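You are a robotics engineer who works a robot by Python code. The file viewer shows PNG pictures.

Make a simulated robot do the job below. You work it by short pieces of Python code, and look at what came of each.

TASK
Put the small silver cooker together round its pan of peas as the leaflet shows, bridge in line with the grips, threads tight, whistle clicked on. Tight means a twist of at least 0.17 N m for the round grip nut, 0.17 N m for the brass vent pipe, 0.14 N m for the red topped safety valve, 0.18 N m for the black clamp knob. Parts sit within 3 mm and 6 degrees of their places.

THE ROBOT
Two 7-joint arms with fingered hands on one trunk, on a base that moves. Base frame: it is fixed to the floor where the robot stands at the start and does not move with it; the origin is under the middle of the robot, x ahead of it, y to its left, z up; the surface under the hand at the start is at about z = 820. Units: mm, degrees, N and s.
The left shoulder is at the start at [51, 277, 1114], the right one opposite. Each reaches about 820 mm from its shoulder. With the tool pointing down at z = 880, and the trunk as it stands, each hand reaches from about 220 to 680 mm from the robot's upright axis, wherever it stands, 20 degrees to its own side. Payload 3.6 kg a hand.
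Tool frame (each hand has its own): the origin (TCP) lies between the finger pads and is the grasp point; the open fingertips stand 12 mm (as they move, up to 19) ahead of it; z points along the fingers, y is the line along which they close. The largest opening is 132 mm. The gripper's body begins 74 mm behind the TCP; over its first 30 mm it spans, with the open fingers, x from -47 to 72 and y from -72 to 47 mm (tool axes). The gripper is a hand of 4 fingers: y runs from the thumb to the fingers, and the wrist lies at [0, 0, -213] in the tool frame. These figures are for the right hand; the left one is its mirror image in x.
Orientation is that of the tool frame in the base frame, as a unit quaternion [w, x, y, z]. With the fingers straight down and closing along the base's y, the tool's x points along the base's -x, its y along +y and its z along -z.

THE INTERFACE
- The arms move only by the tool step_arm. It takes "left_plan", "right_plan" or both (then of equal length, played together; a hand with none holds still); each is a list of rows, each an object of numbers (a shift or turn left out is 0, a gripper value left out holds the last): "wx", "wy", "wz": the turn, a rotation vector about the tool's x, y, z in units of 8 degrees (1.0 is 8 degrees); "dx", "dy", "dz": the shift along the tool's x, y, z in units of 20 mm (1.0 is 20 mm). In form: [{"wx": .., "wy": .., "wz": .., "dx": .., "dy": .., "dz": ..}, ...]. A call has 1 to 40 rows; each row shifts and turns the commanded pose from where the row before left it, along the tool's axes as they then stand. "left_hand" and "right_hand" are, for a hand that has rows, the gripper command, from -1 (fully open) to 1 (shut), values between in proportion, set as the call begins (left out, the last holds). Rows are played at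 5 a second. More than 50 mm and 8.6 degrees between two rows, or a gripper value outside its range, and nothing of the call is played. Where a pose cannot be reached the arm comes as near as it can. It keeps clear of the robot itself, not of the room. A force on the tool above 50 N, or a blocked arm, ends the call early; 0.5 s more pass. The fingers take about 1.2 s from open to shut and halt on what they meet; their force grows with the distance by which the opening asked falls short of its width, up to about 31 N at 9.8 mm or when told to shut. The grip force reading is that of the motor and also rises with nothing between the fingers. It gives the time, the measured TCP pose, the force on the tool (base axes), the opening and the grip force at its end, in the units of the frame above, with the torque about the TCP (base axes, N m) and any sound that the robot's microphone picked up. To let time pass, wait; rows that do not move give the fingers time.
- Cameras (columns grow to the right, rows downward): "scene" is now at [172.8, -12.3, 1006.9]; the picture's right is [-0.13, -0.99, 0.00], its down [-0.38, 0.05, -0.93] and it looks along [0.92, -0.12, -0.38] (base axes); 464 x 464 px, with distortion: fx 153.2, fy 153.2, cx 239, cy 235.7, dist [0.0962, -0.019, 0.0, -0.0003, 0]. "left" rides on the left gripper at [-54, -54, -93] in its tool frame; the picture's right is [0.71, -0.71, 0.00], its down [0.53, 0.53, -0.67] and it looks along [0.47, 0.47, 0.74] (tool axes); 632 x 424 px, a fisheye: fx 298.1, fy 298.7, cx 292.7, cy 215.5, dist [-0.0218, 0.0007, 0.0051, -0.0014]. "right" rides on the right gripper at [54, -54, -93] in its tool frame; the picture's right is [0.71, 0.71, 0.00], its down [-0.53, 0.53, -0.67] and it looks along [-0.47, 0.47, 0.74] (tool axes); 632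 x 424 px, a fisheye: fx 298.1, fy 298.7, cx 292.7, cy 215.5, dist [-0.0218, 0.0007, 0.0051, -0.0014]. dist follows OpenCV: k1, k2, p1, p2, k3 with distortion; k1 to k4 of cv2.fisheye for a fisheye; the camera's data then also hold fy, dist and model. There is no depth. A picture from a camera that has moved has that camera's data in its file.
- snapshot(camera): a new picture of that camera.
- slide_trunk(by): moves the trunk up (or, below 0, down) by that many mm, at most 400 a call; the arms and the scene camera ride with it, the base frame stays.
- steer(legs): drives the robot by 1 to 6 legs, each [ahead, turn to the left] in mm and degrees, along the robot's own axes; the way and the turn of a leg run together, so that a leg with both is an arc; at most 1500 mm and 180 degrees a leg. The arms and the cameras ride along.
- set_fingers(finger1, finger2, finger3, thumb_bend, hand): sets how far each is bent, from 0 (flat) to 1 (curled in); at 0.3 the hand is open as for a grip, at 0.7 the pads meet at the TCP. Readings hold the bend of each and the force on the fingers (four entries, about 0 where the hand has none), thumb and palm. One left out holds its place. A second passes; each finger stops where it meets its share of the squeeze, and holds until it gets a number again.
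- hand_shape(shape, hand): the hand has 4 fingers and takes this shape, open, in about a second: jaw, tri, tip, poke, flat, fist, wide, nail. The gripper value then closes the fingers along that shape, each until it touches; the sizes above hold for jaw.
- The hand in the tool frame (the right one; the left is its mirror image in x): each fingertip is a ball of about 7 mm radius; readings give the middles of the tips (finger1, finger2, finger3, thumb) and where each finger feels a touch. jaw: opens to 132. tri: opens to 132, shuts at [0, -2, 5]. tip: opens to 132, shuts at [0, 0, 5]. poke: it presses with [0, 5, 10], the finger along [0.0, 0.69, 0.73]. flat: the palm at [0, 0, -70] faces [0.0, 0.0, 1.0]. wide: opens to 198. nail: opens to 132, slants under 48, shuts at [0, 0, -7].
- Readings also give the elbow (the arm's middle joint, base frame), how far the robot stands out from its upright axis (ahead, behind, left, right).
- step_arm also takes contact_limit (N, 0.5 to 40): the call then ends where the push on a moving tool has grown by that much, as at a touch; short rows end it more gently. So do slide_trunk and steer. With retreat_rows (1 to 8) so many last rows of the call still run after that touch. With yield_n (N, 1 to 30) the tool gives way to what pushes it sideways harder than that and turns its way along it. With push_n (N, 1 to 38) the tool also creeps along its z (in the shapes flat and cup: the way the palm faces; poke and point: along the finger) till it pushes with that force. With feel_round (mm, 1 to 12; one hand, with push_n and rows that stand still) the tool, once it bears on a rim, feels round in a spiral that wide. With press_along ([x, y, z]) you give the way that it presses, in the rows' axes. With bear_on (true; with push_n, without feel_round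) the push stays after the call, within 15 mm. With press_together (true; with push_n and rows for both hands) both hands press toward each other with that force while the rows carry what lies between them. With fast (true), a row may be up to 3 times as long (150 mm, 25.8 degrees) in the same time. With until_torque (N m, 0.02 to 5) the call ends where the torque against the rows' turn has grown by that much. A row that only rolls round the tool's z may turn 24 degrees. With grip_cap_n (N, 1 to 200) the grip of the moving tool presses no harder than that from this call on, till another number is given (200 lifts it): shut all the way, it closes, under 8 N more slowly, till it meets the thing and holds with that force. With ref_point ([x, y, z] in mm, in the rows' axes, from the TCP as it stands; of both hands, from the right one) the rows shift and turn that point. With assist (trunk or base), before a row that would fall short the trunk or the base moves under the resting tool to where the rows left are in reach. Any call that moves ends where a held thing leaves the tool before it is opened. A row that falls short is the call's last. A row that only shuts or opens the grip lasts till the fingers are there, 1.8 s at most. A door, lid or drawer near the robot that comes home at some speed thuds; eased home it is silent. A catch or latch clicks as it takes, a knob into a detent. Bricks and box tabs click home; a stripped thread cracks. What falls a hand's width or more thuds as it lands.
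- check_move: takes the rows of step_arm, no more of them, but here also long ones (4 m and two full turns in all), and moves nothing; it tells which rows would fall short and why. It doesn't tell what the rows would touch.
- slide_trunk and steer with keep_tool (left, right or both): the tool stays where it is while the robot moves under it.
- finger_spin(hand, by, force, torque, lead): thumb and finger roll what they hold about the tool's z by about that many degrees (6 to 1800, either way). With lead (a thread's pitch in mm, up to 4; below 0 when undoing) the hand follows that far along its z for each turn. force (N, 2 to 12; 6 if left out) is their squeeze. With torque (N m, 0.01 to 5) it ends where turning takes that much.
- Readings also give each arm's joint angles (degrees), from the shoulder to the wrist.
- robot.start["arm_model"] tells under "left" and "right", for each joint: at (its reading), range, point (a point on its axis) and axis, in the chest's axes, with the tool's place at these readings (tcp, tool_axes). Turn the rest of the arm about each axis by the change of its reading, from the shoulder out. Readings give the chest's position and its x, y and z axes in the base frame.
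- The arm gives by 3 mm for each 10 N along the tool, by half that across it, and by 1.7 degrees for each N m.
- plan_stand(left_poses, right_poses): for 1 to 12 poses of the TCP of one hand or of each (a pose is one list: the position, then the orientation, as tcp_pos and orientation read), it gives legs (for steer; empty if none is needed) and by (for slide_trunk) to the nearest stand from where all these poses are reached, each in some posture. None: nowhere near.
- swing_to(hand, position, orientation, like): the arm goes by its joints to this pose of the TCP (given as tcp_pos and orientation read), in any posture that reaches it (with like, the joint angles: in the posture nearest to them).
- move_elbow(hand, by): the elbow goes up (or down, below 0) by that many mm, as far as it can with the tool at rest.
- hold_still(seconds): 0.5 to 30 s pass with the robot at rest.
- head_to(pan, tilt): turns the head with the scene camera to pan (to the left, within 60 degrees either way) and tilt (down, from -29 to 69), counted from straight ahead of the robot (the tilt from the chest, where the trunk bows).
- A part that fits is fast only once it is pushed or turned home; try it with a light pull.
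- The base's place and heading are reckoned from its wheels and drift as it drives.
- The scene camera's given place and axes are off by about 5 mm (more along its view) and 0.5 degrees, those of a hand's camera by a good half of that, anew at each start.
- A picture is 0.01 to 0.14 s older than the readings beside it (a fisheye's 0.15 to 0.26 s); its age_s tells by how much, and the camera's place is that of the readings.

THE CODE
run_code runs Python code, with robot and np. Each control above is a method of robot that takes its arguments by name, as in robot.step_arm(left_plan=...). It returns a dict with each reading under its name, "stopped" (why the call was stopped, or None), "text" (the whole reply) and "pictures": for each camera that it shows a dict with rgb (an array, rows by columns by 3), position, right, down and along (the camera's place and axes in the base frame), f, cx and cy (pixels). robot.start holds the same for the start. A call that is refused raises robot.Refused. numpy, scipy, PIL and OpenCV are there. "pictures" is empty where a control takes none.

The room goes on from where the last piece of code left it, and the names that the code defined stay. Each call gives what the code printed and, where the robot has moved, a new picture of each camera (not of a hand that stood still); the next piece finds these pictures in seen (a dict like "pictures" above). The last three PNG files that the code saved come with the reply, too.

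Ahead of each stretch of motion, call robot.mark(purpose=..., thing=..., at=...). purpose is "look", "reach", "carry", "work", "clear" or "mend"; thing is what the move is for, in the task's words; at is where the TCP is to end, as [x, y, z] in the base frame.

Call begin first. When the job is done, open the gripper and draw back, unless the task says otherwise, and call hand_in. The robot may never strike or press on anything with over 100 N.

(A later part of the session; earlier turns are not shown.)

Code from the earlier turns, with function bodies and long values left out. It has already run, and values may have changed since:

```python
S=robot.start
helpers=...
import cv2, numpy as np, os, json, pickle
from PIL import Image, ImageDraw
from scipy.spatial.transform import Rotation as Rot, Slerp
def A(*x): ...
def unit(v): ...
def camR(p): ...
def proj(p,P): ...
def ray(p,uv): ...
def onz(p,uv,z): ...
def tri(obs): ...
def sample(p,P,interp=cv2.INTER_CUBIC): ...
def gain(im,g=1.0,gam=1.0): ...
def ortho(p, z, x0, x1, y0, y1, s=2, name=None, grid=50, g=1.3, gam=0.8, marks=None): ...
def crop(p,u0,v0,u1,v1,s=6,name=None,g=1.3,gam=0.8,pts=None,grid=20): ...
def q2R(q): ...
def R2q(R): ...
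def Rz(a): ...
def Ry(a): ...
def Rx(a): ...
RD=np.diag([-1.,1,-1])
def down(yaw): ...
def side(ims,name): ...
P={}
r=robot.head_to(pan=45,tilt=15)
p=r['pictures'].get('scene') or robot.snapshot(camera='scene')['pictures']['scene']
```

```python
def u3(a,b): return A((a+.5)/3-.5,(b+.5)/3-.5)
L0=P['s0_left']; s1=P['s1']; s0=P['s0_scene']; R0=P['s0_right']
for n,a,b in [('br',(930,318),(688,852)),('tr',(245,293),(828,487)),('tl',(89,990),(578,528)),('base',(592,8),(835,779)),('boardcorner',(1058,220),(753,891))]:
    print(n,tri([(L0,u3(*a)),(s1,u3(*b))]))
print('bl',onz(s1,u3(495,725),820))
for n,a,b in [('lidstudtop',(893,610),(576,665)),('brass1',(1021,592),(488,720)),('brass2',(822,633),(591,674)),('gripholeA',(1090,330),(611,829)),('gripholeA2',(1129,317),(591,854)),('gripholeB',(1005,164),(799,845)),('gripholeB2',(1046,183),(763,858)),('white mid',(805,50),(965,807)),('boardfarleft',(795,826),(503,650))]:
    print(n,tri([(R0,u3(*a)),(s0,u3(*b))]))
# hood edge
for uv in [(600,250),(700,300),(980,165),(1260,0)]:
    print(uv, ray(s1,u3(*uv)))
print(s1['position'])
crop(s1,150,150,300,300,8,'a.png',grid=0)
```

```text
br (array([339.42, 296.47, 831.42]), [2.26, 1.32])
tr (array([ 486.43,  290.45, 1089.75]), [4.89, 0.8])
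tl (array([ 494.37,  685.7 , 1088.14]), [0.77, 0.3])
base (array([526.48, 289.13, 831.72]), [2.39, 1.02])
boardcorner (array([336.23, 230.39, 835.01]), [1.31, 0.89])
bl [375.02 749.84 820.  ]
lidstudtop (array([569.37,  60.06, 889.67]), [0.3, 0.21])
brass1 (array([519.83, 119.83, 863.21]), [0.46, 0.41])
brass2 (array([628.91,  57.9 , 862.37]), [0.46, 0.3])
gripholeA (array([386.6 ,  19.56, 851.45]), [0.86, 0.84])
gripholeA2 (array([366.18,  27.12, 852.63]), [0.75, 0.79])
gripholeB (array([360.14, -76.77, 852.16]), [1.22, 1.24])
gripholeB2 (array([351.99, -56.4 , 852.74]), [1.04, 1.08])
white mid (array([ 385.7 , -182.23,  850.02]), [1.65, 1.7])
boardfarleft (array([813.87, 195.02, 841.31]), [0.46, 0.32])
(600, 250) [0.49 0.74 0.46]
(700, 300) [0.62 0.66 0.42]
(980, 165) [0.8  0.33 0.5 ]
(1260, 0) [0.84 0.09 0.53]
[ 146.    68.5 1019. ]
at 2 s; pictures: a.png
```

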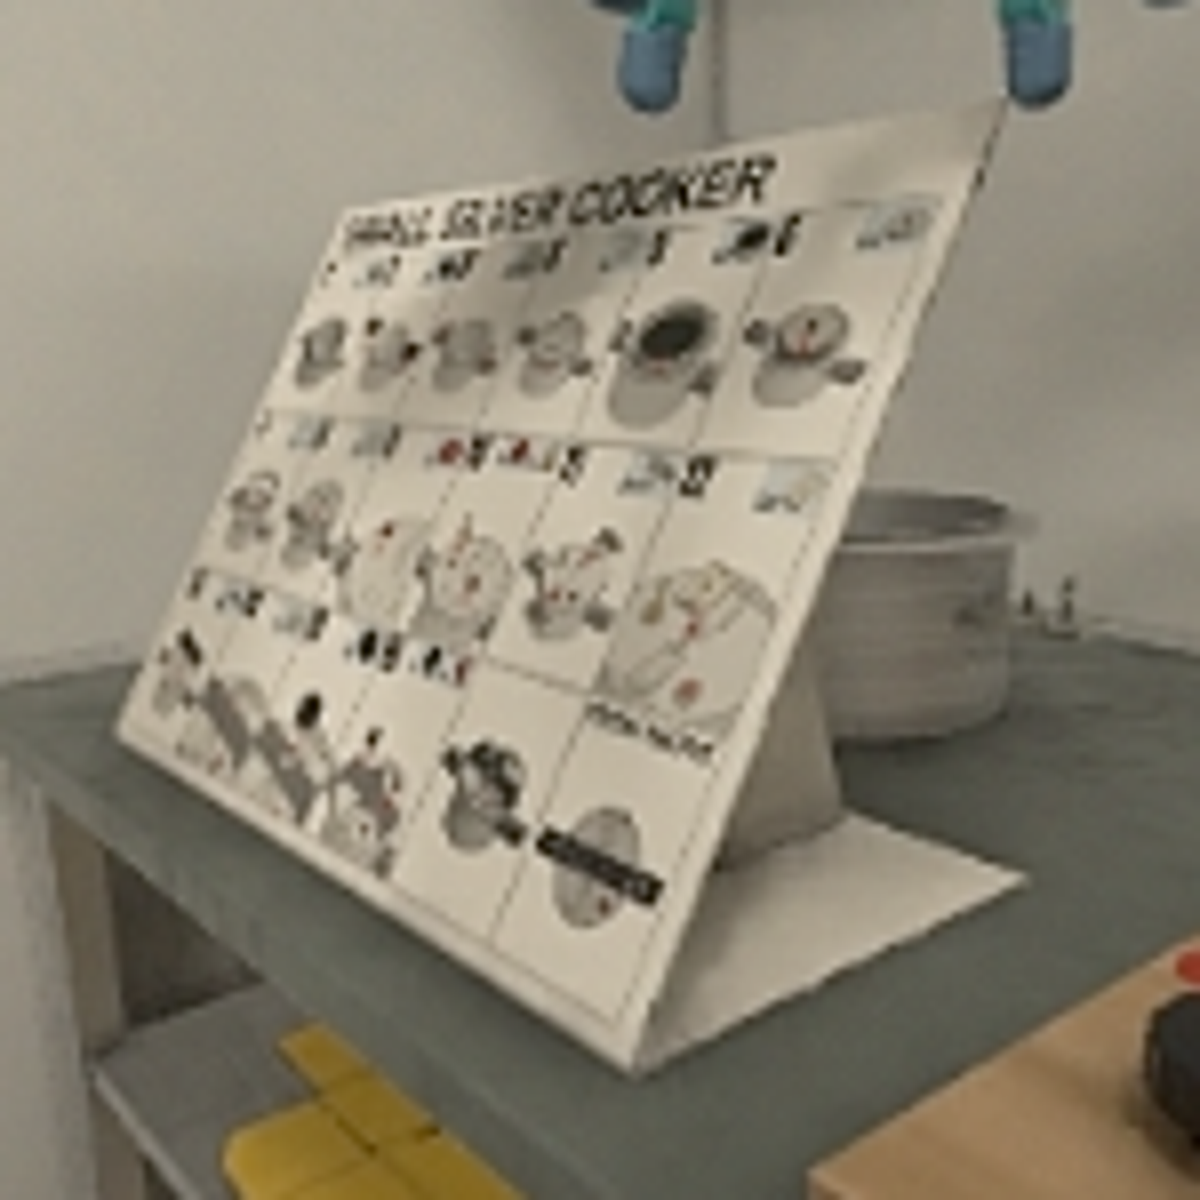

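```python
h2 = r'''
ST={'r':None}
def upd(r):
    ST['r']=r; return r
def pose(h):
    r=ST['r']; return A(r[h+'_tcp_pos']), q2R(r[h+'_orientation'])
def yawof(R): return float(np.degrees(np.arctan2(-R[0,1],R[1,1])))
def path(p0,R0,wps,step=40,astep=8,blend=40,n=None,ease=True):
    # wps: list of (p,R or None); dense, corner-rounded path, resampled in rows
    Ps=[A(p0)]; Rs=[R0]
    for p,R in wps: Ps.append(A(p) if p is not None else Ps[-1]); Rs.append(R if R is not None else Rs[-1])
    def at(i,t):
        rv=Rot.from_matrix(Rs[i].T@Rs[i+1]).as_rotvec()
        return Ps[i]+(Ps[i+1]-Ps[i])*t, Rs[i]@Rot.from_rotvec(rv*t).as_matrix()
    m=len(Ps)-1; Ls=[max(np.linalg.norm(Ps[i+1]-Ps[i]),1e-6) for i in range(m)]
    bl=blend if hasattr(blend,'__len__') else [blend]*m
    D=[]
    for i in range(m):
        t0=0 if i==0 else min(.5,min(bl[i-1],Ls[i-1]/2)/Ls[i]); t1=1 if i==m-1 else 1-min(.5,min(bl[i],Ls[i+1]/2)/Ls[i])
        for t in np.linspace(t0,t1,60): D.append(at(i,t))
        if i<m-1:
            t2=min(.5,min(bl[i],Ls[i]/2)/Ls[i+1])
            for s in np.linspace(0,1,30)[1:-1]:
                pa,Ra=at(i,t1+(1-t1)*s); pb,Rb=at(i+1,t2*s)
                D.append((pa+(pb-pa)*s, Ra@Rot.from_rotvec(Rot.from_matrix(Ra.T@Rb).as_rotvec()*s).as_matrix()))
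    PP=np.array([d[0] for d in D]); RR=Rot.from_matrix(np.array([d[1] for d in D]))
    dl=np.linalg.norm(np.diff(PP,axis=0),axis=1); da=np.degrees((RR[:-1].inv()*RR[1:]).magnitude())
    c=np.concatenate([[0],np.cumsum(np.maximum(dl/step,da/astep)+1e-9)])
    N=max(1,int(np.ceil(c[-1])))
    if ease and N>=3: N+=1
    if n: N=max(n,N)
    w=np.ones(N)
    if ease and N>=4: w[0]=.5; w[-1]=.5
    u=np.minimum(np.cumsum(w)/w.sum()*c[-1],c[-1]); sl=Slerp(c,RR)
    return [(A([np.interp(x,c,PP[:,k]) for k in range(3)]), sl(x).as_matrix()) for x in u]
def torows(p,R,poses):
    rows=[]
    for q,Q in poses:
        d=R.T@(q-p)/20; w=np.degrees(Rot.from_matrix(R.T@Q).as_rotvec())/8
        rows.append(dict(dx=float(d[0]),dy=float(d[1]),dz=float(d[2]),wx=float(w[0]),wy=float(w[1]),wz=float(w[2]))); p,R=q,Q
    return rows
def plan(h,wps,**k):
    p,R=pose(h); return torows(p,R,path(p,R,wps,**k))
def brief(r,hs=('left','right')):
    if isinstance(hs,str): hs=(hs,)
    print('t',r['time_s'],'stopped:',r['stopped'],'base',r['robot x, y, heading'],'trunk',r['trunk travel left (down, up)'])
    for h in hs:
        R=q2R(r[h+'_orientation'])
        print(' ',h,'p',r[h+'_tcp_pos'],'yaw %.1f'%yawof(R),'z',R[:,2].round(3).tolist(),'F',r[h+'_force'],'T',r[h+'_torque'],'w',r[h+'_width'],'g',r[h+'_grip_force'],r[h+'_shape'])
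        print('     ff',r[h+'_finger forces'],'tips',r[h+'_fingertips'],'J',r[h+'_joint angles'],'elb',r[h+'_elbow'])
    known=('time_s','left_tcp','right_tcp','left_ori','right_ori','left_force:','right_force:','left_torque:','right_torque:','left_width','right_width','left_grip_f','right_grip_f','left_shape','right_shape','left_bend','right_bend','left_finger ','right_finger ','left_fingertips','right_fingertips','left_joint','right_joint','left_elbow','right_elbow','trunk travel','robot x','stands out','chest ','head pan')
    for l in r['text'].split('\n'):
        if l.strip() and not l.startswith(known): print('  >>',l)
def chk(h,wps,**k):
    r=robot.check_move(**{h+'_plan':plan(h,wps,**k)}); print(r['text']); return r
def go(h,wps,grip=None,opt=None,quiet=False,tail=0,**k):
    rows=plan(h,wps,**k)+[dict(dx=0.)]*tail
    a=dict(opt or {})
    if grip is not None: a[h+'_hand']=grip
    while rows:
        a[h+'_plan']=rows[:40]; rows=rows[40:]
        r=upd(robot.step_arm(**a))
        if r['stopped']: break
    if not quiet: brief(r,h)
    return r
def snap(c,name=None,n=1):
    ps=[robot.snapshot(camera=c)['pictures'][c] for i in range(n)]
    p=dict(ps[-1]); p['rgb']=np.clip(np.mean([q['rgb'].astype(float) for q in ps],0)+.5,0,255).astype(np.uint8)
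    p['st']={k:v for k,v in ST['r'].items() if k not in('pictures','text')}
    if name: P[name]=p
    return p
AM=robot.start['arm_model']
def fk(h,J,r=None):
    r=r or ST['r']; m=AM[h]; Rm=np.eye(3); t=np.zeros(3); pts=[]
    for i in range(7):
        pt=Rm@A(m['point'][i])+t; ax=Rm@unit(m['axis'][i]); pts.append(pt)
        Q=Rot.from_rotvec(ax*np.radians(J[i]-m['at'][i])).as_matrix(); Rm=Q@Rm; t=Q@(t-pt)+pt
    C=A(r['chest axes']).T; c=A(r['chest position'])
    return C@(Rm@A(m['tcp'])+t)+c, C@Rm@A(m['tool_axes']).T, (C@np.array(pts).T).T+c
'''
open('h2.py','w').write(h2); exec(h2)
upd(r)
print(fk('left',r['left_joint angles']))
nrm=A(-.866,0,.5)
def leafpose(y,s=0.5,d=200,roll=0):
    c=A(340,y,830)+s*A(150,0,260); R=Ry(-18)@down(-135)
    cam=c+d*nrm; return cam-R@A(-54,-54,-93),R
for y in (390,590):
    p,R=leafpose(y); print(p,R[:,2],R@A(.47,.47,.74), [ (p+R@A(t)-A(340,y,830))@nrm for t in S['left_fingertips']])
p,R=leafpose(390)
chk('left',[(A(330,280,1085),down(-30)),(A(310,340,1040),Ry(-10)@down(-90)),(p,R),leafpose(590)])
```

```text
(array([ 392.62,  274.67, 1090.59]), array([[-1., -0., -0.],
       [-0.,  1., -0.],
       [ 0., -0., -1.]]), array([[  30.93,  215.6 , 1098.95],
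       [  51.75,  278.32, 1115.07],
       [ 110.65,  349.94, 1127.89],
       [ 266.09,  499.56, 1172.37],
       [ 322.6 ,  437.6 , 1220.39],
       [ 392.74,  274.82, 1303.45],
       [ 392.74,  274.7 , 1248.48]]))
[343.17 390.   995.15] [ 0.31  0.   -0.95] [ 0.86  0.   -0.5 ] [np.float64(110.57992304169642), np.float64(41.225796735735045), np.float64(42.14480862614934), np.float64(110.8231763778014)]
[343.17 590.   995.15] [ 0.31  0.   -0.95] [ 0.86  0.   -0.5 ] [np.float64(110.57992304169642), np.float64(41.225796735735045), np.float64(42.14480862614934), np.float64(110.8231763778014)]
left hand would fall short: row 18, 19, 20, 21, 22, 23 (row 18: joint 7 at its end (1 is at the shoulder); short by 14.0 mm and 4.0 degrees; another posture of the arm reaches the last pose; with assist the robot looks for a place from which the rows are in reach)
left fingertips at the last pose, as now bent (base frame): [[294.0, 538.0, 975.0], [392.0, 538.0, 1007.0], [392.0, 641.0, 1007.0], [294.0, 641.0, 975.0]]
at 2 s; pictures: scene
```

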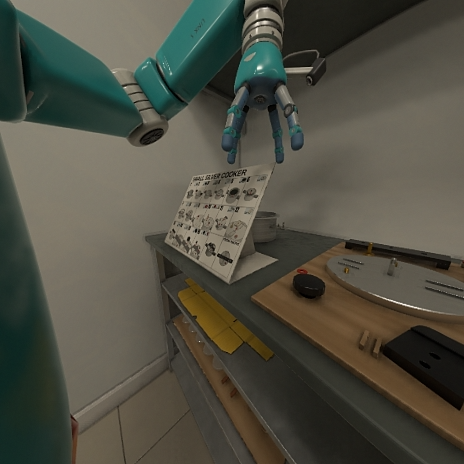

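```python
def leafpose(y,s=0.5,d=200,roll=0):
    c=A(340,y,830)+s*A(150,0,260); R=Rot.from_rotvec(nrm*np.radians(roll)).as_matrix()@Ry(-18)@down(-135)
    cam=c+d*nrm; return cam-R@A(-54,-54,-93),R
for roll in (30,45,60,90):
    p,R=leafpose(390,roll=roll); print(roll,p,R[:,2],p-213*R[:,2])
    p0,R0_=pose('left'); Rm=R0_@Rot.from_rotvec(Rot.from_matrix(R0_.T@R).as_rotvec()*.25).as_matrix()
    chk('left',[(A(325,290,1075),Rm),(p,R),leafpose(590,roll=roll)])
```

```text
30 [343.54 387.26 995.79] [ 0.35 -0.33 -0.87] [ 268.17  458.52 1181.83]
left hand would fall short: row 16, 17, 18, 19, 20, 21 (row 16: joint 1, 3, 7 at its end (1 is at the shoulder); short by 10.0 mm and 2.0 degrees; another posture of the arm reaches the last pose; with assist the robot looks for a place from which the rows are in reach)
left fingertips at the last pose, as now bent (base frame): [[311.0, 521.0, 1003.0], [404.0, 560.0, 1026.0], [378.0, 649.0, 981.0], [285.0, 611.0, 958.0]]
45 [343.97 386.13 996.54] [ 0.41 -0.47 -0.78] [ 257.28  486.91 1162.96]
left hand would fall short: row 16, 17, 18, 19, 20 (row 16: joint 2, 7 at its end (1 is at the shoulder); short by 35.0 mm and 1.0 degrees; another posture of the arm reaches the last pose; with assist the robot looks for a place from which the rows are in reach)
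left fingertips at the last pose, as now bent (base frame): [[319.0, 520.0, 1019.0], [406.0, 574.0, 1031.0], [370.0, 647.0, 968.0], [283.0, 593.0, 955.0]]
60 [344.54 385.26 997.52] [ 0.48 -0.58 -0.66] [ 243.09  508.68 1138.39]
left hand would fall short: row 15, 16, 17, 18, 19 (row 15: joint 2, 7 at its end (1 is at the shoulder); short by 32.0 mm and 1.0 degrees; another posture of the arm reaches the last pose; with assist the robot looks for a place from which the rows are in reach)
left fingertips at the last pose, as now bent (base frame): [[329.0, 523.0, 1035.0], [408.0, 589.0, 1034.0], [363.0, 641.0, 956.0], [284.0, 575.0, 957.0]]
90 [345.91 384.52 999.89] [ 0.64 -0.67 -0.37] [ 208.82  527.05 1079.04]
left hand would fall short: row 7, 8, 9, 10, 11, 12, 13 (row 7: joint 2, 4 at its end (1 is at the shoulder); short by 11.0 mm and 6.0 degrees; another posture of the arm reaches the last pose; with assist the robot looks for a place from which the rows are in reach)
left fingertips at the last pose, as now bent (base frame): [[344.0, 542.0, 1061.0], [403.0, 619.0, 1027.0], [352.0, 619.0, 937.0], [292.0, 542.0, 971.0]]
at 2 s; pictures: scene
```

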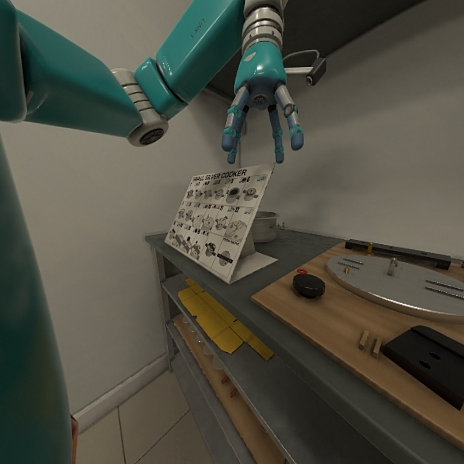

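```python
for roll in (-15,-30,-45):
    p,R=leafpose(390,roll=roll); print(roll,p,R[:,2],p-213*R[:,2])
    p0,R0_=pose('left'); Rm=R0_@Rot.from_rotvec(Rot.from_matrix(R0_.T@R).as_rotvec()*.25).as_matrix()
    chk('left',[(A(325,290,1075),Rm),(p,R),leafpose(590,roll=roll)])
```

```text
-15 [343.26 391.42 995.31] [ 0.32  0.17 -0.93] [ 275.01  354.53 1193.68]
left hand would fall short: row 19, 20, 21, 22, 23, 24 (row 19: joint 4, 7 at its end (1 is at the shoulder); short by 17.0 mm and 5.0 degrees; another posture of the arm reaches the last pose; with assist the robot looks for a place from which the rows are in reach)
left fingertips at the last pose, as now bent (base frame): [[288.0, 552.0, 965.0], [385.0, 532.0, 995.0], [398.0, 632.0, 1018.0], [301.0, 652.0, 989.0]]
-30 [343.54 392.74 995.79] [ 0.35  0.33 -0.87] [ 268.17  321.48 1181.83]
left hand would fall short: row 20, 21, 22, 23, 24, 25 (row 20: joint 4, 7 at its end (1 is at the shoulder); short by 20.0 mm and 7.0 degrees; another posture of the arm reaches the last pose; with assist the robot looks for a place from which the rows are in reach)
left fingertips at the last pose, as now bent (base frame): [[284.0, 569.0, 958.0], [377.0, 530.0, 981.0], [403.0, 620.0, 1026.0], [310.0, 658.0, 1003.0]]
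-45 [343.97 393.87 996.54] [ 0.41  0.47 -0.78] [ 257.28  293.09 1162.96]
left hand would fall short: row 19, 20, 21, 22, 23, 24, 25, 26 (row 19: joint 4, 6 at its end (1 is at the shoulder); short by 9.0 mm and 9.0 degrees; another posture of the arm reaches the last pose; with assist the robot looks for a place from which the rows are in reach)
left fingertips at the last pose, as now bent (base frame): [[283.0, 586.0, 956.0], [370.0, 532.0, 968.0], [406.0, 605.0, 1032.0], [319.0, 659.0, 1019.0]]
at 2 s; pictures: scene
```

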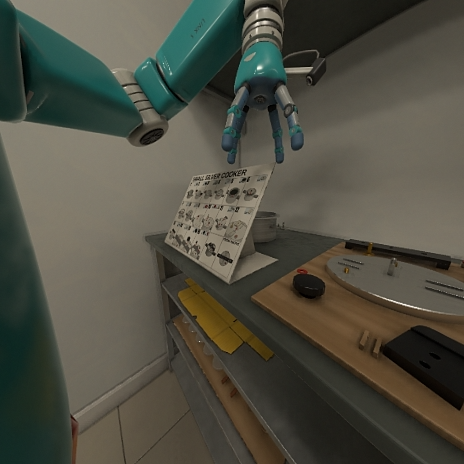

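```python
h3=r'''
from scipy.optimize import least_squares
def stand(dx=0,dy=0,dh=0,dz=0,r=None):
    # virtual state: base moved to (dx,dy) heading dh absolute, trunk up by dz
    r=r or ST['r']; b=A(r['robot x, y, heading']); c=A(r['chest position']); C=A(r['chest axes']).T
    Q=Rz(dh-b[2]); c2=Q@(c-A(b[0],b[1],0))+A(dx,dy,dz)
    return {'chest position':c2,'chest axes':(Q@C).T}
def ik(h,p,R,J0=None,r=None,wreg=0.02,marg=2):
    r=r or ST['r']; J0=A(J0 if J0 is not None else ST['r'][h+'_joint angles']); rg=A(AM[h]['range'])
    lo=rg[:,0]+marg; hi=rg[:,1]-marg
    def f(J):
        q,Q,_=fk(h,J,r); return np.concatenate([q-p,np.degrees(Rot.from_matrix(Q.T@R).as_rotvec())*4,(J-J0)*wreg])
    s=least_squares(f,np.clip(J0,lo+.01,hi-.01),bounds=(lo,hi),max_nfev=60)
    e=f(s.x); return s.x,np.linalg.norm(e[:3]),np.linalg.norm(e[3:6])/4
'''
open('h3.py','w').write(h3); exec(h3)
for dz in (0,100,200,300):
  for roll in (0,-20):
    st=stand(2.5,-2.2,0,dz); J=A(ST['r']['left_joint angles']); p0,R0_=pose('left')
    out=[]
    for q,Q in path(p0,R0_,[(A(325,290,1075),down(-30)),leafpose(390,roll=roll),leafpose(590,roll=roll)],step=80,astep=20):
        J,e,a=ik('left',q,Q,J,st); out.append((round(e),round(a)))
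    print(dz,roll,out,J.round())
qd=R2q(down(0))
for h,pp in [('left',[700,480,1000]),('left',[780,100,860]),('right',[780,100,860]),('right',[700,-340,880]),('right',[700,480,1000])]:
    try:
        r=robot.plan_stand(**{h+'_poses':[pp+qd]}); print(h,pp,r['text'])
    except Exception as e: print(e)
```

```text
0 0 [(0, 0), (0, 0), (0, 0), (0, 0), (0, 0), (0, 0), (0, 0), (32, 12), (53, 21), (63, 25)] [ -64.   99.   65.  127. -107.   72. -170.]
0 -20 [(0, 0), (0, 0), (0, 0), (0, 0), (0, 0), (0, 0), (0, 0), (7, 3), (38, 12), (65, 20), (77, 24)] [ 136.  109. -145.  133. -124.   80. -170.]
100 0 [(0, 0), (0, 0), (0, 0), (0, 0), (0, 0), (0, 0), (0, 0), (8, 4), (9, 4), (5, 2)] [ -25.  145.  -32.  108. -162.  -21. -114.]
100 -20 [(0, 0), (0, 0), (0, 0), (0, 0), (0, 0), (0, 0), (0, 0), (4, 1), (0, 0), (6, 3), (8, 4)] [ -20.  145.  -30.  121. -121.    8. -170.]
200 0 [(0, 0), (0, 0), (0, 0), (0, 0), (0, 0), (0, 0), (0, 0), (0, 0), (18, 6), (25, 9)] [  99.  106. -145.  114. -130.   23. -170.]
200 -20 [(0, 0), (0, 0), (0, 0), (0, 0), (0, 0), (0, 0), (0, 0), (0, 0), (0, 0), (9, 3), (16, 5)] [ 100.  104. -145.  118. -144.   35. -170.]
300 0 [(0, 0), (0, 0), (0, 0), (0, 0), (0, 0), (0, 0), (0, 0), (0, 0), (0, 0), (2, 1)] [  83.   89. -145.   98. -123.    3. -170.]
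300 -20 [(0, 0), (0, 0), (0, 0), (0, 0), (0, 0), (0, 0), (0, 0), (0, 0), (0, 0), (0, 0), (0, 0)] [  59.   94. -112.  106. -145.   28. -170.]
left [700, 480, 1000] legs: [[0.0, 71.6], [237.2, 0.0], [0.0, -161.6]]
by: 0.0
left [780, 100, 860] legs: [[0.0, 45.0], [106.1, 0.0], [0.0, -135.0]]
by: 0.0
right [780, 100, 860] legs: [[0.0, 45.0], [106.1, 0.0], [0.0, 45.0]]
by: 0.0
right [700, -340, 880] legs: [[0.0, -90.0], [150.0, 0.0], [0.0, 180.0]]
by: 0.0
right [700, 480, 1000] legs: [[0.0, 63.4], [167.7, 0.0], [0.0, 26.6]]
by: 0.0
at 2 s; pictures: scene
```

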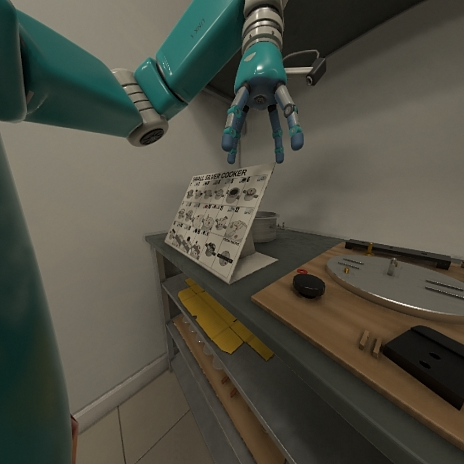

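```python
side([crop(s0,0,180,110,260,7,grid=10),crop(s1,245,200,300,250,10,grid=10)],'a.png')
side([crop(L0,0,0,100,180,6,grid=10),crop(R0,330,260,400,340,9,grid=10)],'b.png')
```

```text
at 2 s; pictures: a.png, b.png
```

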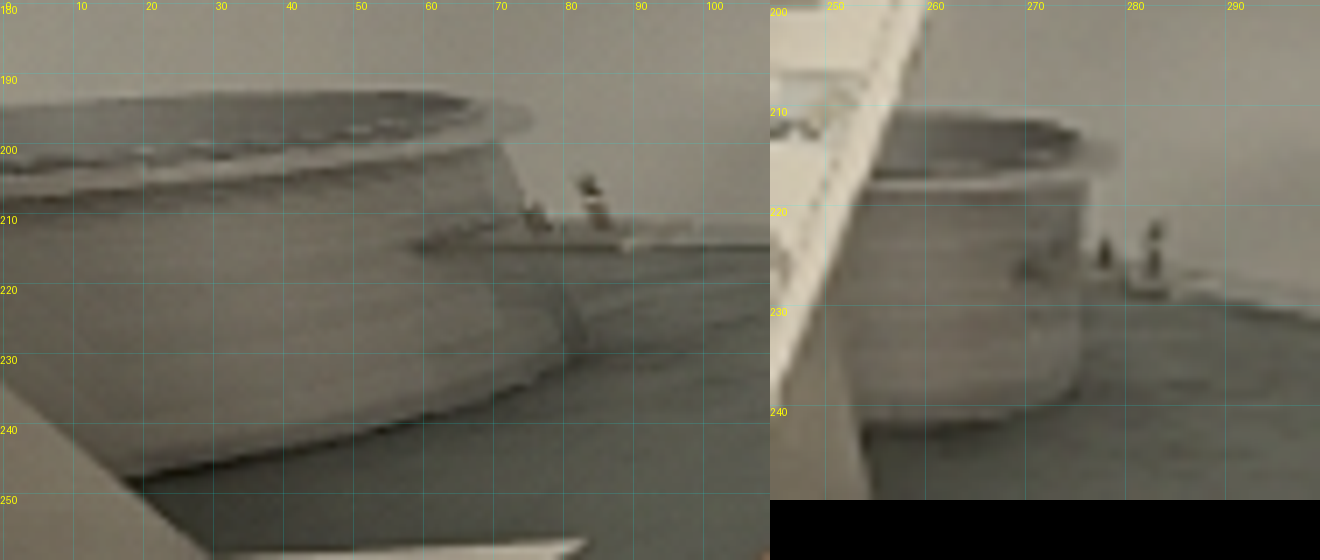

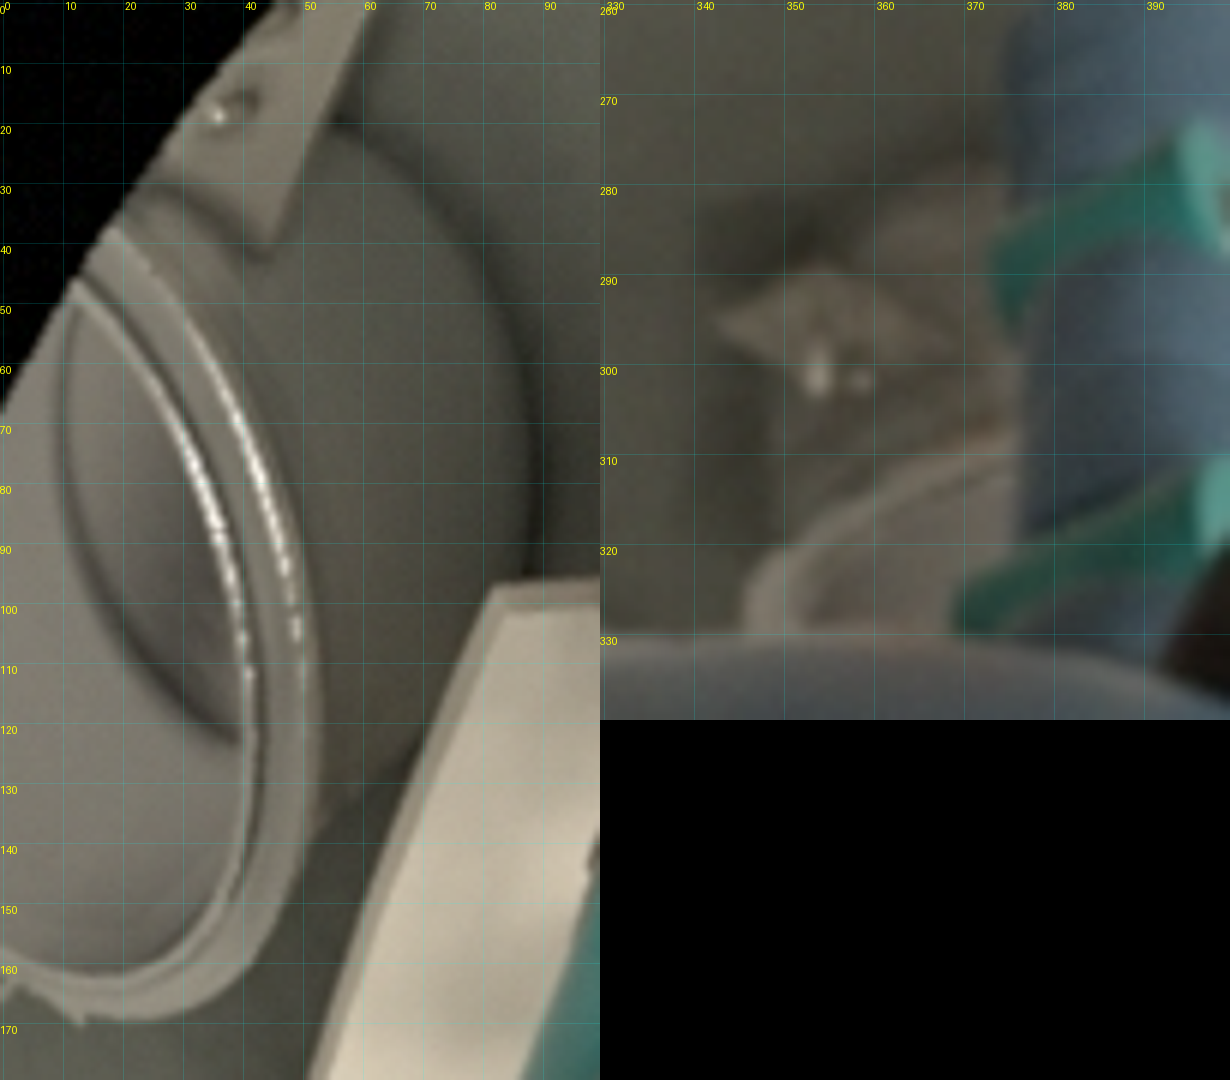

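```python
print('pin',tri([(s0,A(75.5,209)),(s1,A(278,223.5)),(L0,A(35.5,18.5)),(R0,A(358.5,302))]))
print('stud',tri([(s0,A(83,205)),(s1,A(283.3,222)),(R0,A(353.5,302))]))
def circfit(pts):
    pts=A(pts); M=np.c_[2*pts[:,0],2*pts[:,1],np.ones(len(pts))]; s=np.linalg.lstsq(M,(pts[:,:2]**2).sum(1),rcond=None)[0]
    r=np.sqrt(s[2]+s[0]**2+s[1]**2); return A(s[0],s[1],r), np.std(np.hypot(pts[:,0]-s[0],pts[:,1]-s[1]))
rim=[(12,46),(24,60),(32,76),(38,95),(41,120),(39,145),(30,160),(15,163),(2,159)]
for z in (930,940,950): print(z,circfit(onz(L0,A(rim),z)))
print('bottom',circfit(onz(L0,A([(55,19),(70,30),(82,52),(88,75),(88,90)]),831)))
print(onz(s0,A([(20,248),(50,242),(70,236),(80,231)]),831))
print('counter corner L',onz(s1,u3(435,712),831),'back',onz(s1,u3(1030,714),831),onz(s1,u3(870,690),831),'front',onz(s1,u3(850,1060),831))
print('R0 counter corner',onz(R0,u3(25,345),831),onz(R0,u3(1000,990),831),onz(R0,u3(133,345),836))
```

```text
pin (array([676.44, 383.9 , 904.25]), [3.53, 0.78, 5.16, 0.96])
stud (array([672.65, 356.35, 915.02]), [1.58, 0.59, 0.33])
930 (array([679.55, 509.67,  89.19]), np.float64(0.8449230215147335))
940 (array([670.28, 498.17,  85.65]), np.float64(0.8113009355014208))
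950 (array([661.02, 486.67,  82.1 ]), np.float64(0.7776788494881129))
bottom (array([682.59, 516.29, 100.22]), np.float64(0.4363021326496525))
[[588.48 445.57 831.  ]
 [617.58 412.93 831.  ]
 [656.06 399.71 831.  ]
 [696.7  404.74 831.  ]]
counter corner L [327.59 840.29 831.  ] back [931.87 217.89 831.  ] [920.46 453.55 831.  ] front [290.46 137.7  831.  ]
R0 counter corner [ 868.96 -551.73  831.  ] [903.77 577.94 831.  ] [ 791.29 -438.51  836.  ]
at 2 s; pictures: none, as the robot has not moved
```

```python
robot.mark(purpose='look',thing='room above the cooker')
r=upd(robot.head_to(pan=5,tilt=-15))
p=snap('scene','s2',3)
crop(p,0,0,464,464,2,'a.png',grid=40)
print('left wall',onz(s1,u3(225,1310),0),onz(s1,u3(500,1115),0))
```

```text
left wall [ -7.8 908.1   0. ] [354.16 879.86   0.  ]
at 3 s; pictures: scene, a.png
```

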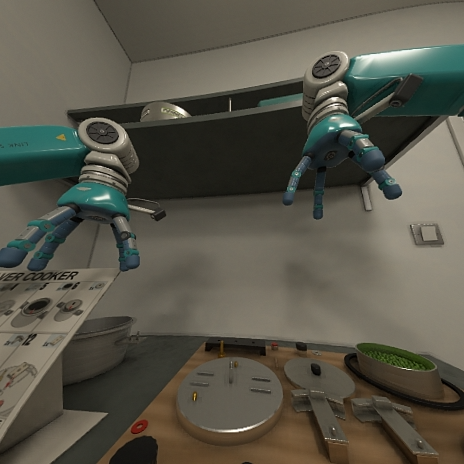

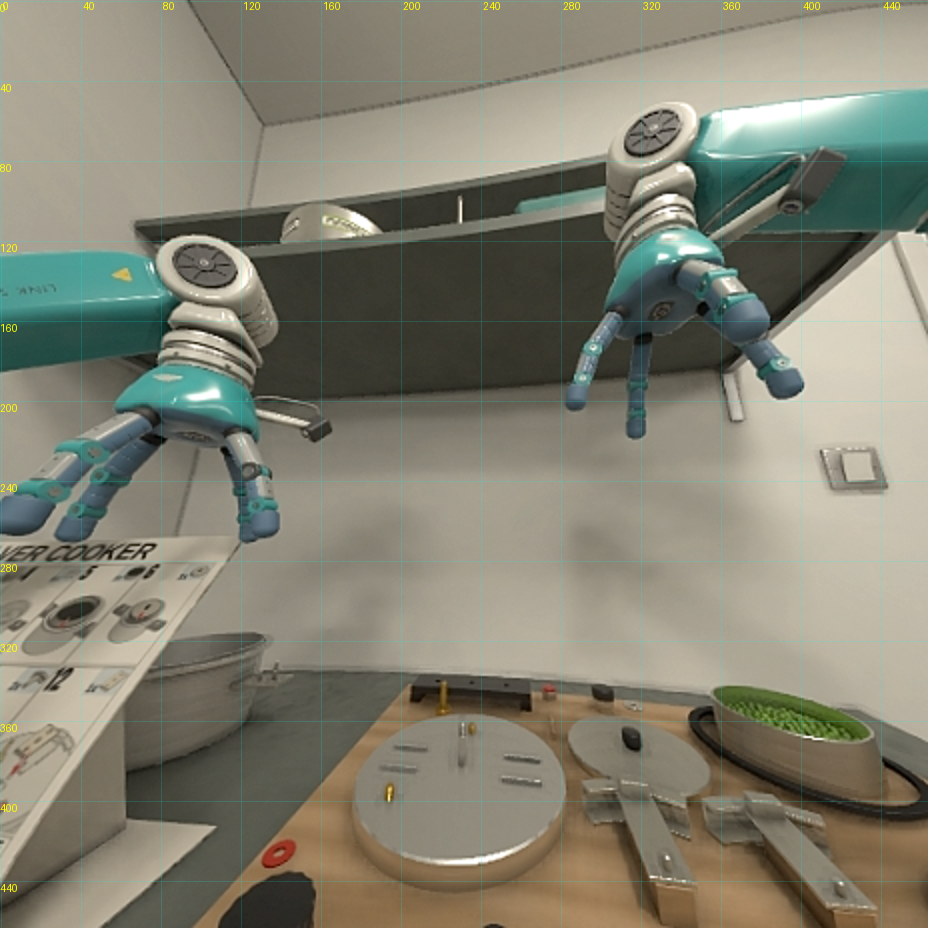

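```python
s2=P['s2']
for uv in [(200,197),(260,192),(350,186)]:
    rr=ray(s2,A(uv)); t=(905-s2['position'][0])/rr[0]; print('wall junction',s2['position']+t*rr)
for z in (1460,1490):
  print(z,onz(s2,A([(140,128),(220,117),(295,107)]),z))
print(s2['position'])
```

```text
wall junction [ 905.    288.6  1492.33]
wall junction [ 905.    -38.55 1506.38]
wall junction [ 905.   -472.88 1506.94]
1460 [[ 484.33  303.   1460.  ]
 [ 468.12   82.85 1460.  ]
 [ 463.53  -98.12 1460.  ]]
1490 [[ 509.05  325.58 1490.  ]
 [ 491.59   88.6  1490.  ]
 [ 486.65 -106.2  1490.  ]]
[ 161.1    7.6 1067.6]
at 3 s; pictures: none, as the robot has not moved
```

```python
robot.mark(purpose='look',thing='leaflet and parts')
r=upd(robot.slide_trunk(by=200,keep_tool='both')); brief(r); print(r['chest position'],r['chest axes'],r['stands out'])
r=upd(robot.head_to(pan=-10,tilt=42))
p=snap('scene','s3',4)
ortho(p,836,290,860,-500,260,1.8,'a.png')
for roll in (0,-15):
  chk('left',[(A(325,290,1075),down(-30)),leafpose(385,roll=roll),leafpose(590,roll=roll)])
```

```text
t 6.5 stopped: None base [2.5, -2.2, -0.1] trunk [-575.0, 101.0]
  left p [392.0, 273.4, 1086.9] yaw -0.0 z [-0.002, 0.0, -1.0] F [0.7, -0.3, 0.3] T [0.0, 0.02, 0.01] w 131.8 g 0.0 jaw
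     ff [0.0, 0.1, 0.1, 0.0, 0.1, 0.0] tips [[-72.7, -0.3, 5.1], [0.4, 73.5, 4.9], [72.9, 0.0, 4.3], [-0.4, -72.8, 4.9]] J [59.3, 65.7, -52.4, 119.3, -93.6, 95.7, -26.2] elb [239.8, 519.0, 1271.9]
  right p [400.4, -121.3, 1190.7] yaw -0.1 z [-0.002, 0.0, -1.0] F [1.7, 0.5, 0.6] T [0.01, 0.03, 0.03] w 131.9 g 0.0 jaw
     ff [0.0, 0.1, 0.1, 0.0, 0.0, 0.0] tips [[71.6, -0.7, 4.9], [0.0, 71.8, 4.5], [-72.0, -0.5, 5.2], [-0.3, -73.3, 5.0]] J [90.7, 47.0, -66.2, 107.6, 101.4, -95.8, -9.6] elb [325.4, -398.6, 1368.4]
[2.4, 0.3, 1295.6] [[1.0, 0.0001, -0.0036], [-0.0001, 1.0, -0.0001], [0.0036, 0.0001, 1.0]] [482.0, 253.0, 585.0, 457.0]
left hand would fall short: row 20, 21, 22, 23 (row 20: joint 3, 7 at its end (1 is at the shoulder); short by 11.0 mm and 0.0 degrees; another posture of the arm reaches the last pose; with assist the robot looks for a place from which the rows are in reach)
left fingertips at the last pose, as now bent (base frame): [[296.0, 538.0, 976.0], [394.0, 538.0, 1008.0], [394.0, 641.0, 1008.0], [296.0, 641.0, 976.0]]
left hand would fall short: row 22, 23, 24 (row 22: joint 3, 7 at its end (1 is at the shoulder); short by 18.0 mm and 0.0 degrees; another posture of the arm reaches the last pose; with assist the robot looks for a place from which the rows are in reach)
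left fingertips at the last pose, as now bent (base frame): [[290.0, 552.0, 965.0], [387.0, 532.0, 995.0], [400.0, 632.0, 1018.0], [303.0, 652.0, 988.0]]
at 8 s; pictures: scene, a.png
```

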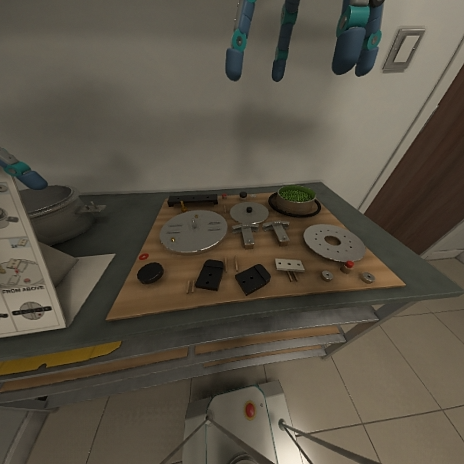

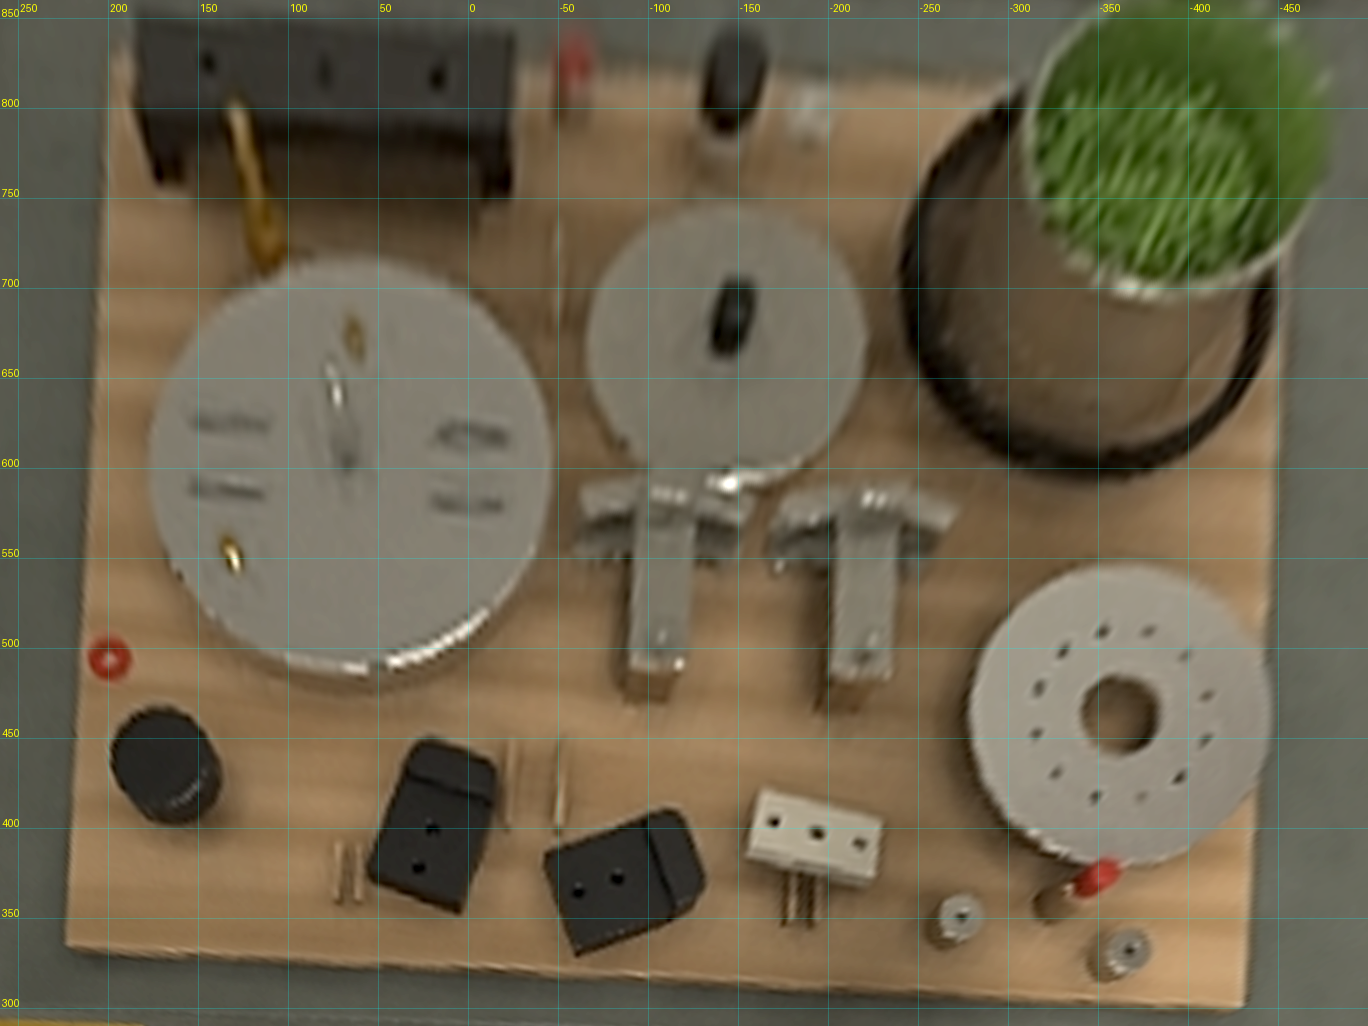

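```python
print('base front',onz(P['s3'],A([(215,386),(265,378),(240,385)]),200),onz(P['s3'],A([(215,386),(265,378)]),0))
p1,R1=leafpose(368,s=0.58,d=190,roll=-10)
robot.mark(purpose='look',thing='leaflet',at=p1.tolist())
r=go('left',[(A(325,290,1075),down(-30)),(p1,R1)])
p=snap('left','lf1',6)
def leafimg(p,y0,y1,s0=0,s1=300,sc=4,name=None,off=0,g=1.15,gam=1.1):
    e=unit([150,0,260]); ys=y1-np.arange(int((y1-y0)*sc))/sc; ss=s1-np.arange(int((s1-s0)*sc))/sc
    Sg,Y=np.meshgrid(ss,ys,indexing='ij'); X=A(340,0,830)+off*nrm+Sg[...,None]*e+Y[...,None]*A(0,1,0)+((Y-290)*0.025)[...,None]*A(1,0,0)
    I=Image.fromarray(gain(sample(p,X,cv2.INTER_LANCZOS4),g,gam))
    if name: I.save(name)
    return I
leafimg(p,280,480,sc=5,name='a.png')
```

```text
base front [[ 269.65   73.34  200.  ]
 [ 255.2  -151.55  200.  ]
 [ 252.99  -35.72  200.  ]] [[ 291.9    91.39    0.  ]
 [ 274.5  -179.56    0.  ]]
t 13.2 stopped: None base [2.5, -2.2, -0.1] trunk [-575.0, 101.0]
  left p [363.2, 368.5, 1011.4] yaw -142.4 z [0.316, 0.117, -0.942] F [-0.1, 0.1, 0.0] T [-0.01, 0.0, 0.05] w 131.8 g 0.0 jaw
     ff [0.0, 0.0, 0.1, 0.0, 0.1, 0.0] tips [[-72.7, -0.3, 5.1], [0.4, 73.5, 4.9], [72.9, 0.0, 4.3], [-0.4, -72.8, 4.9]] J [47.5, 85.6, -67.2, 135.5, -125.6, 71.8, -161.9] elb [145.0, 576.0, 1307.1]
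  >> left joints allow a turn about the tool's z of: [10.0, -360.0]
at 13 s; pictures: scene, left, a.png
```

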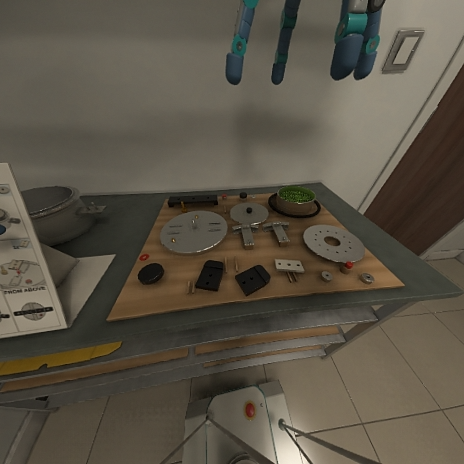

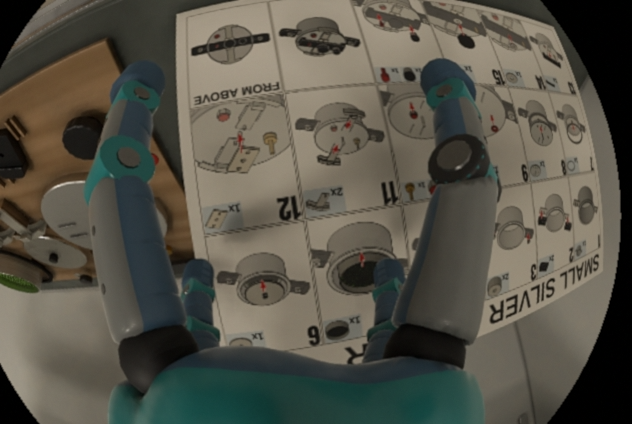

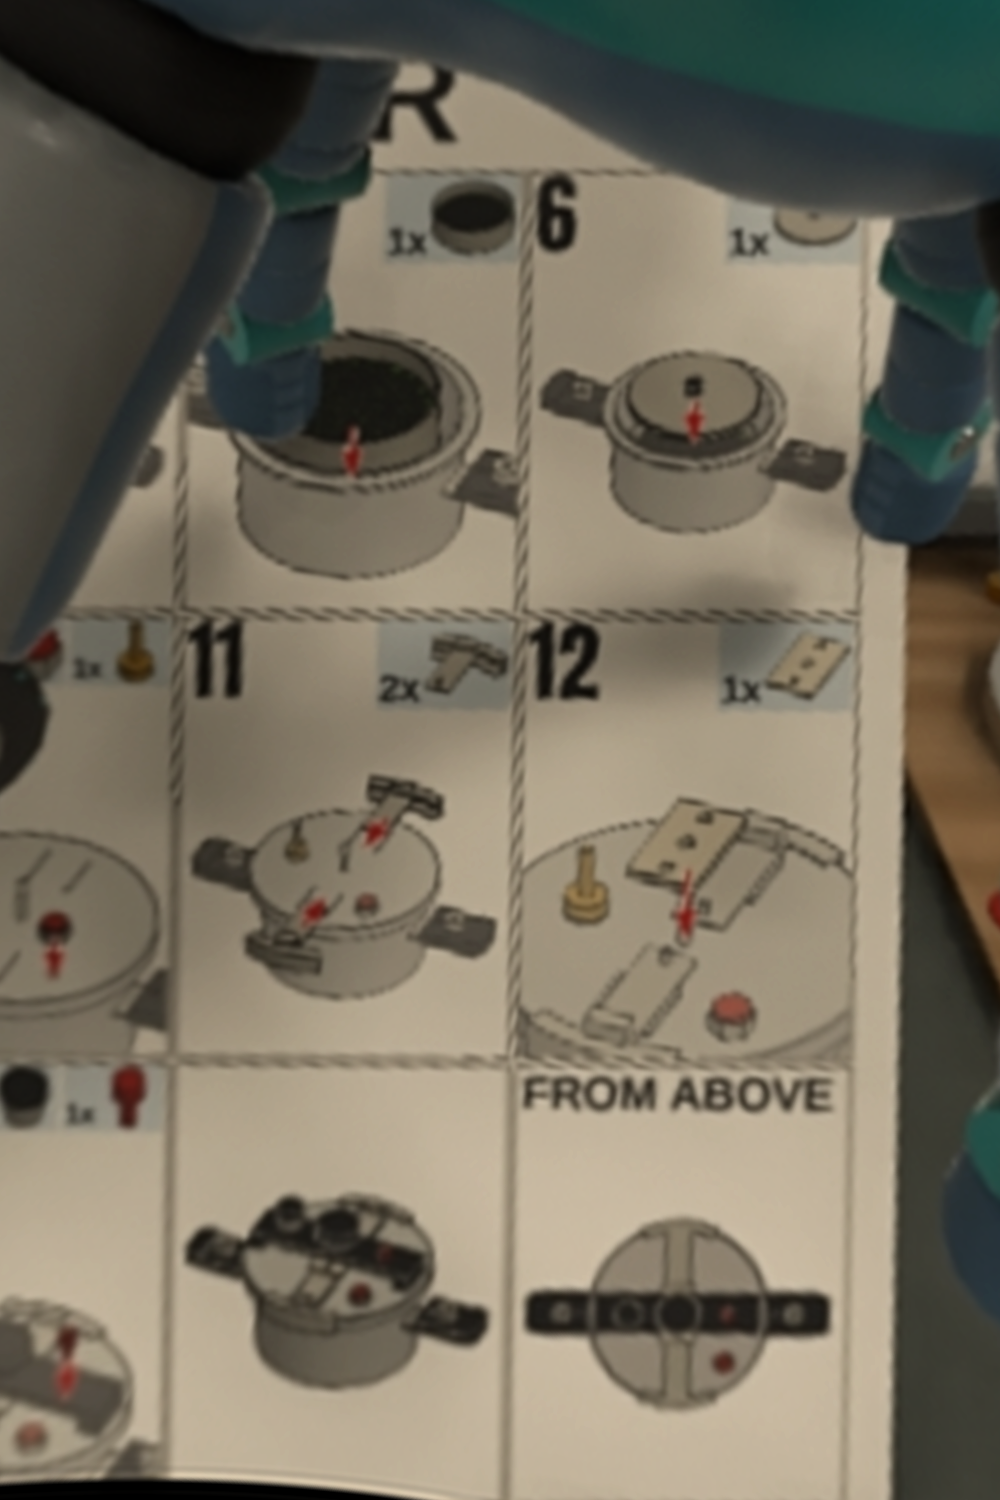

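```python
p2,R2=leafpose(490,s=0.6,d=190,roll=-14); p3,R3=leafpose(610,s=0.6,d=190,roll=-24)
c=chk('left',[(p2,R2),(p3,R3)])
robot.mark(purpose='look',thing='leaflet',at=p2.tolist())
r=go('left',[(p2,R2)])
p=snap('left','lf2',6); leafimg(p,410,610,sc=5,name='a.png')
c=chk('left',[(p3,R3)])
```

```text
left hand would fall short: row 5, 6, 7, 8 (row 5: joint 3, 7 at its end (1 is at the shoulder); short by 31.0 mm and 2.0 degrees; another posture of the arm reaches the last pose; with assist the robot looks for a place from which the rows are in reach)
left fingertips at the last pose, as now bent (base frame): [[311.0, 582.0, 982.0], [406.0, 551.0, 1008.0], [427.0, 645.0, 1044.0], [332.0, 677.0, 1018.0]]
t 15.4 stopped: None base [2.5, -2.2, -0.1] trunk [-575.0, 101.0]
  left p [368.9, 490.8, 1018.1] yaw -144.2 z [0.322, 0.166, -0.932] F [-0.6, -0.1, -0.2] T [-0.04, -0.02, -0.03] w 131.8 g 0.1 jaw
     ff [0.1, 0.0, 0.0, 0.0, 0.1, 0.1] tips [[-72.7, -0.3, 5.1], [0.4, 73.5, 4.9], [72.9, 0.0, 4.3], [-0.4, -72.8, 4.9]] J [109.4, 96.5, -145.1, 124.0, -123.5, 41.5, -173.1] elb [116.4, 564.2, 1417.3]
  >> left joints allow a turn about the tool's z of: [0.0, -350.0]
left hand would fall short: row 1, 2, 3, 4, 5 (row 1: joint 3, 7 at its end (1 is at the shoulder); short by 16.0 mm and 1.0 degrees; another posture of the arm reaches the last pose; with assist the robot looks for a place from which the rows are in reach)
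left fingertips at the last pose, as now bent (base frame): [[310.0, 583.0, 980.0], [405.0, 551.0, 1006.0], [426.0, 645.0, 1042.0], [331.0, 677.0, 1016.0]]
at 15 s; pictures: scene, left, a.png
```

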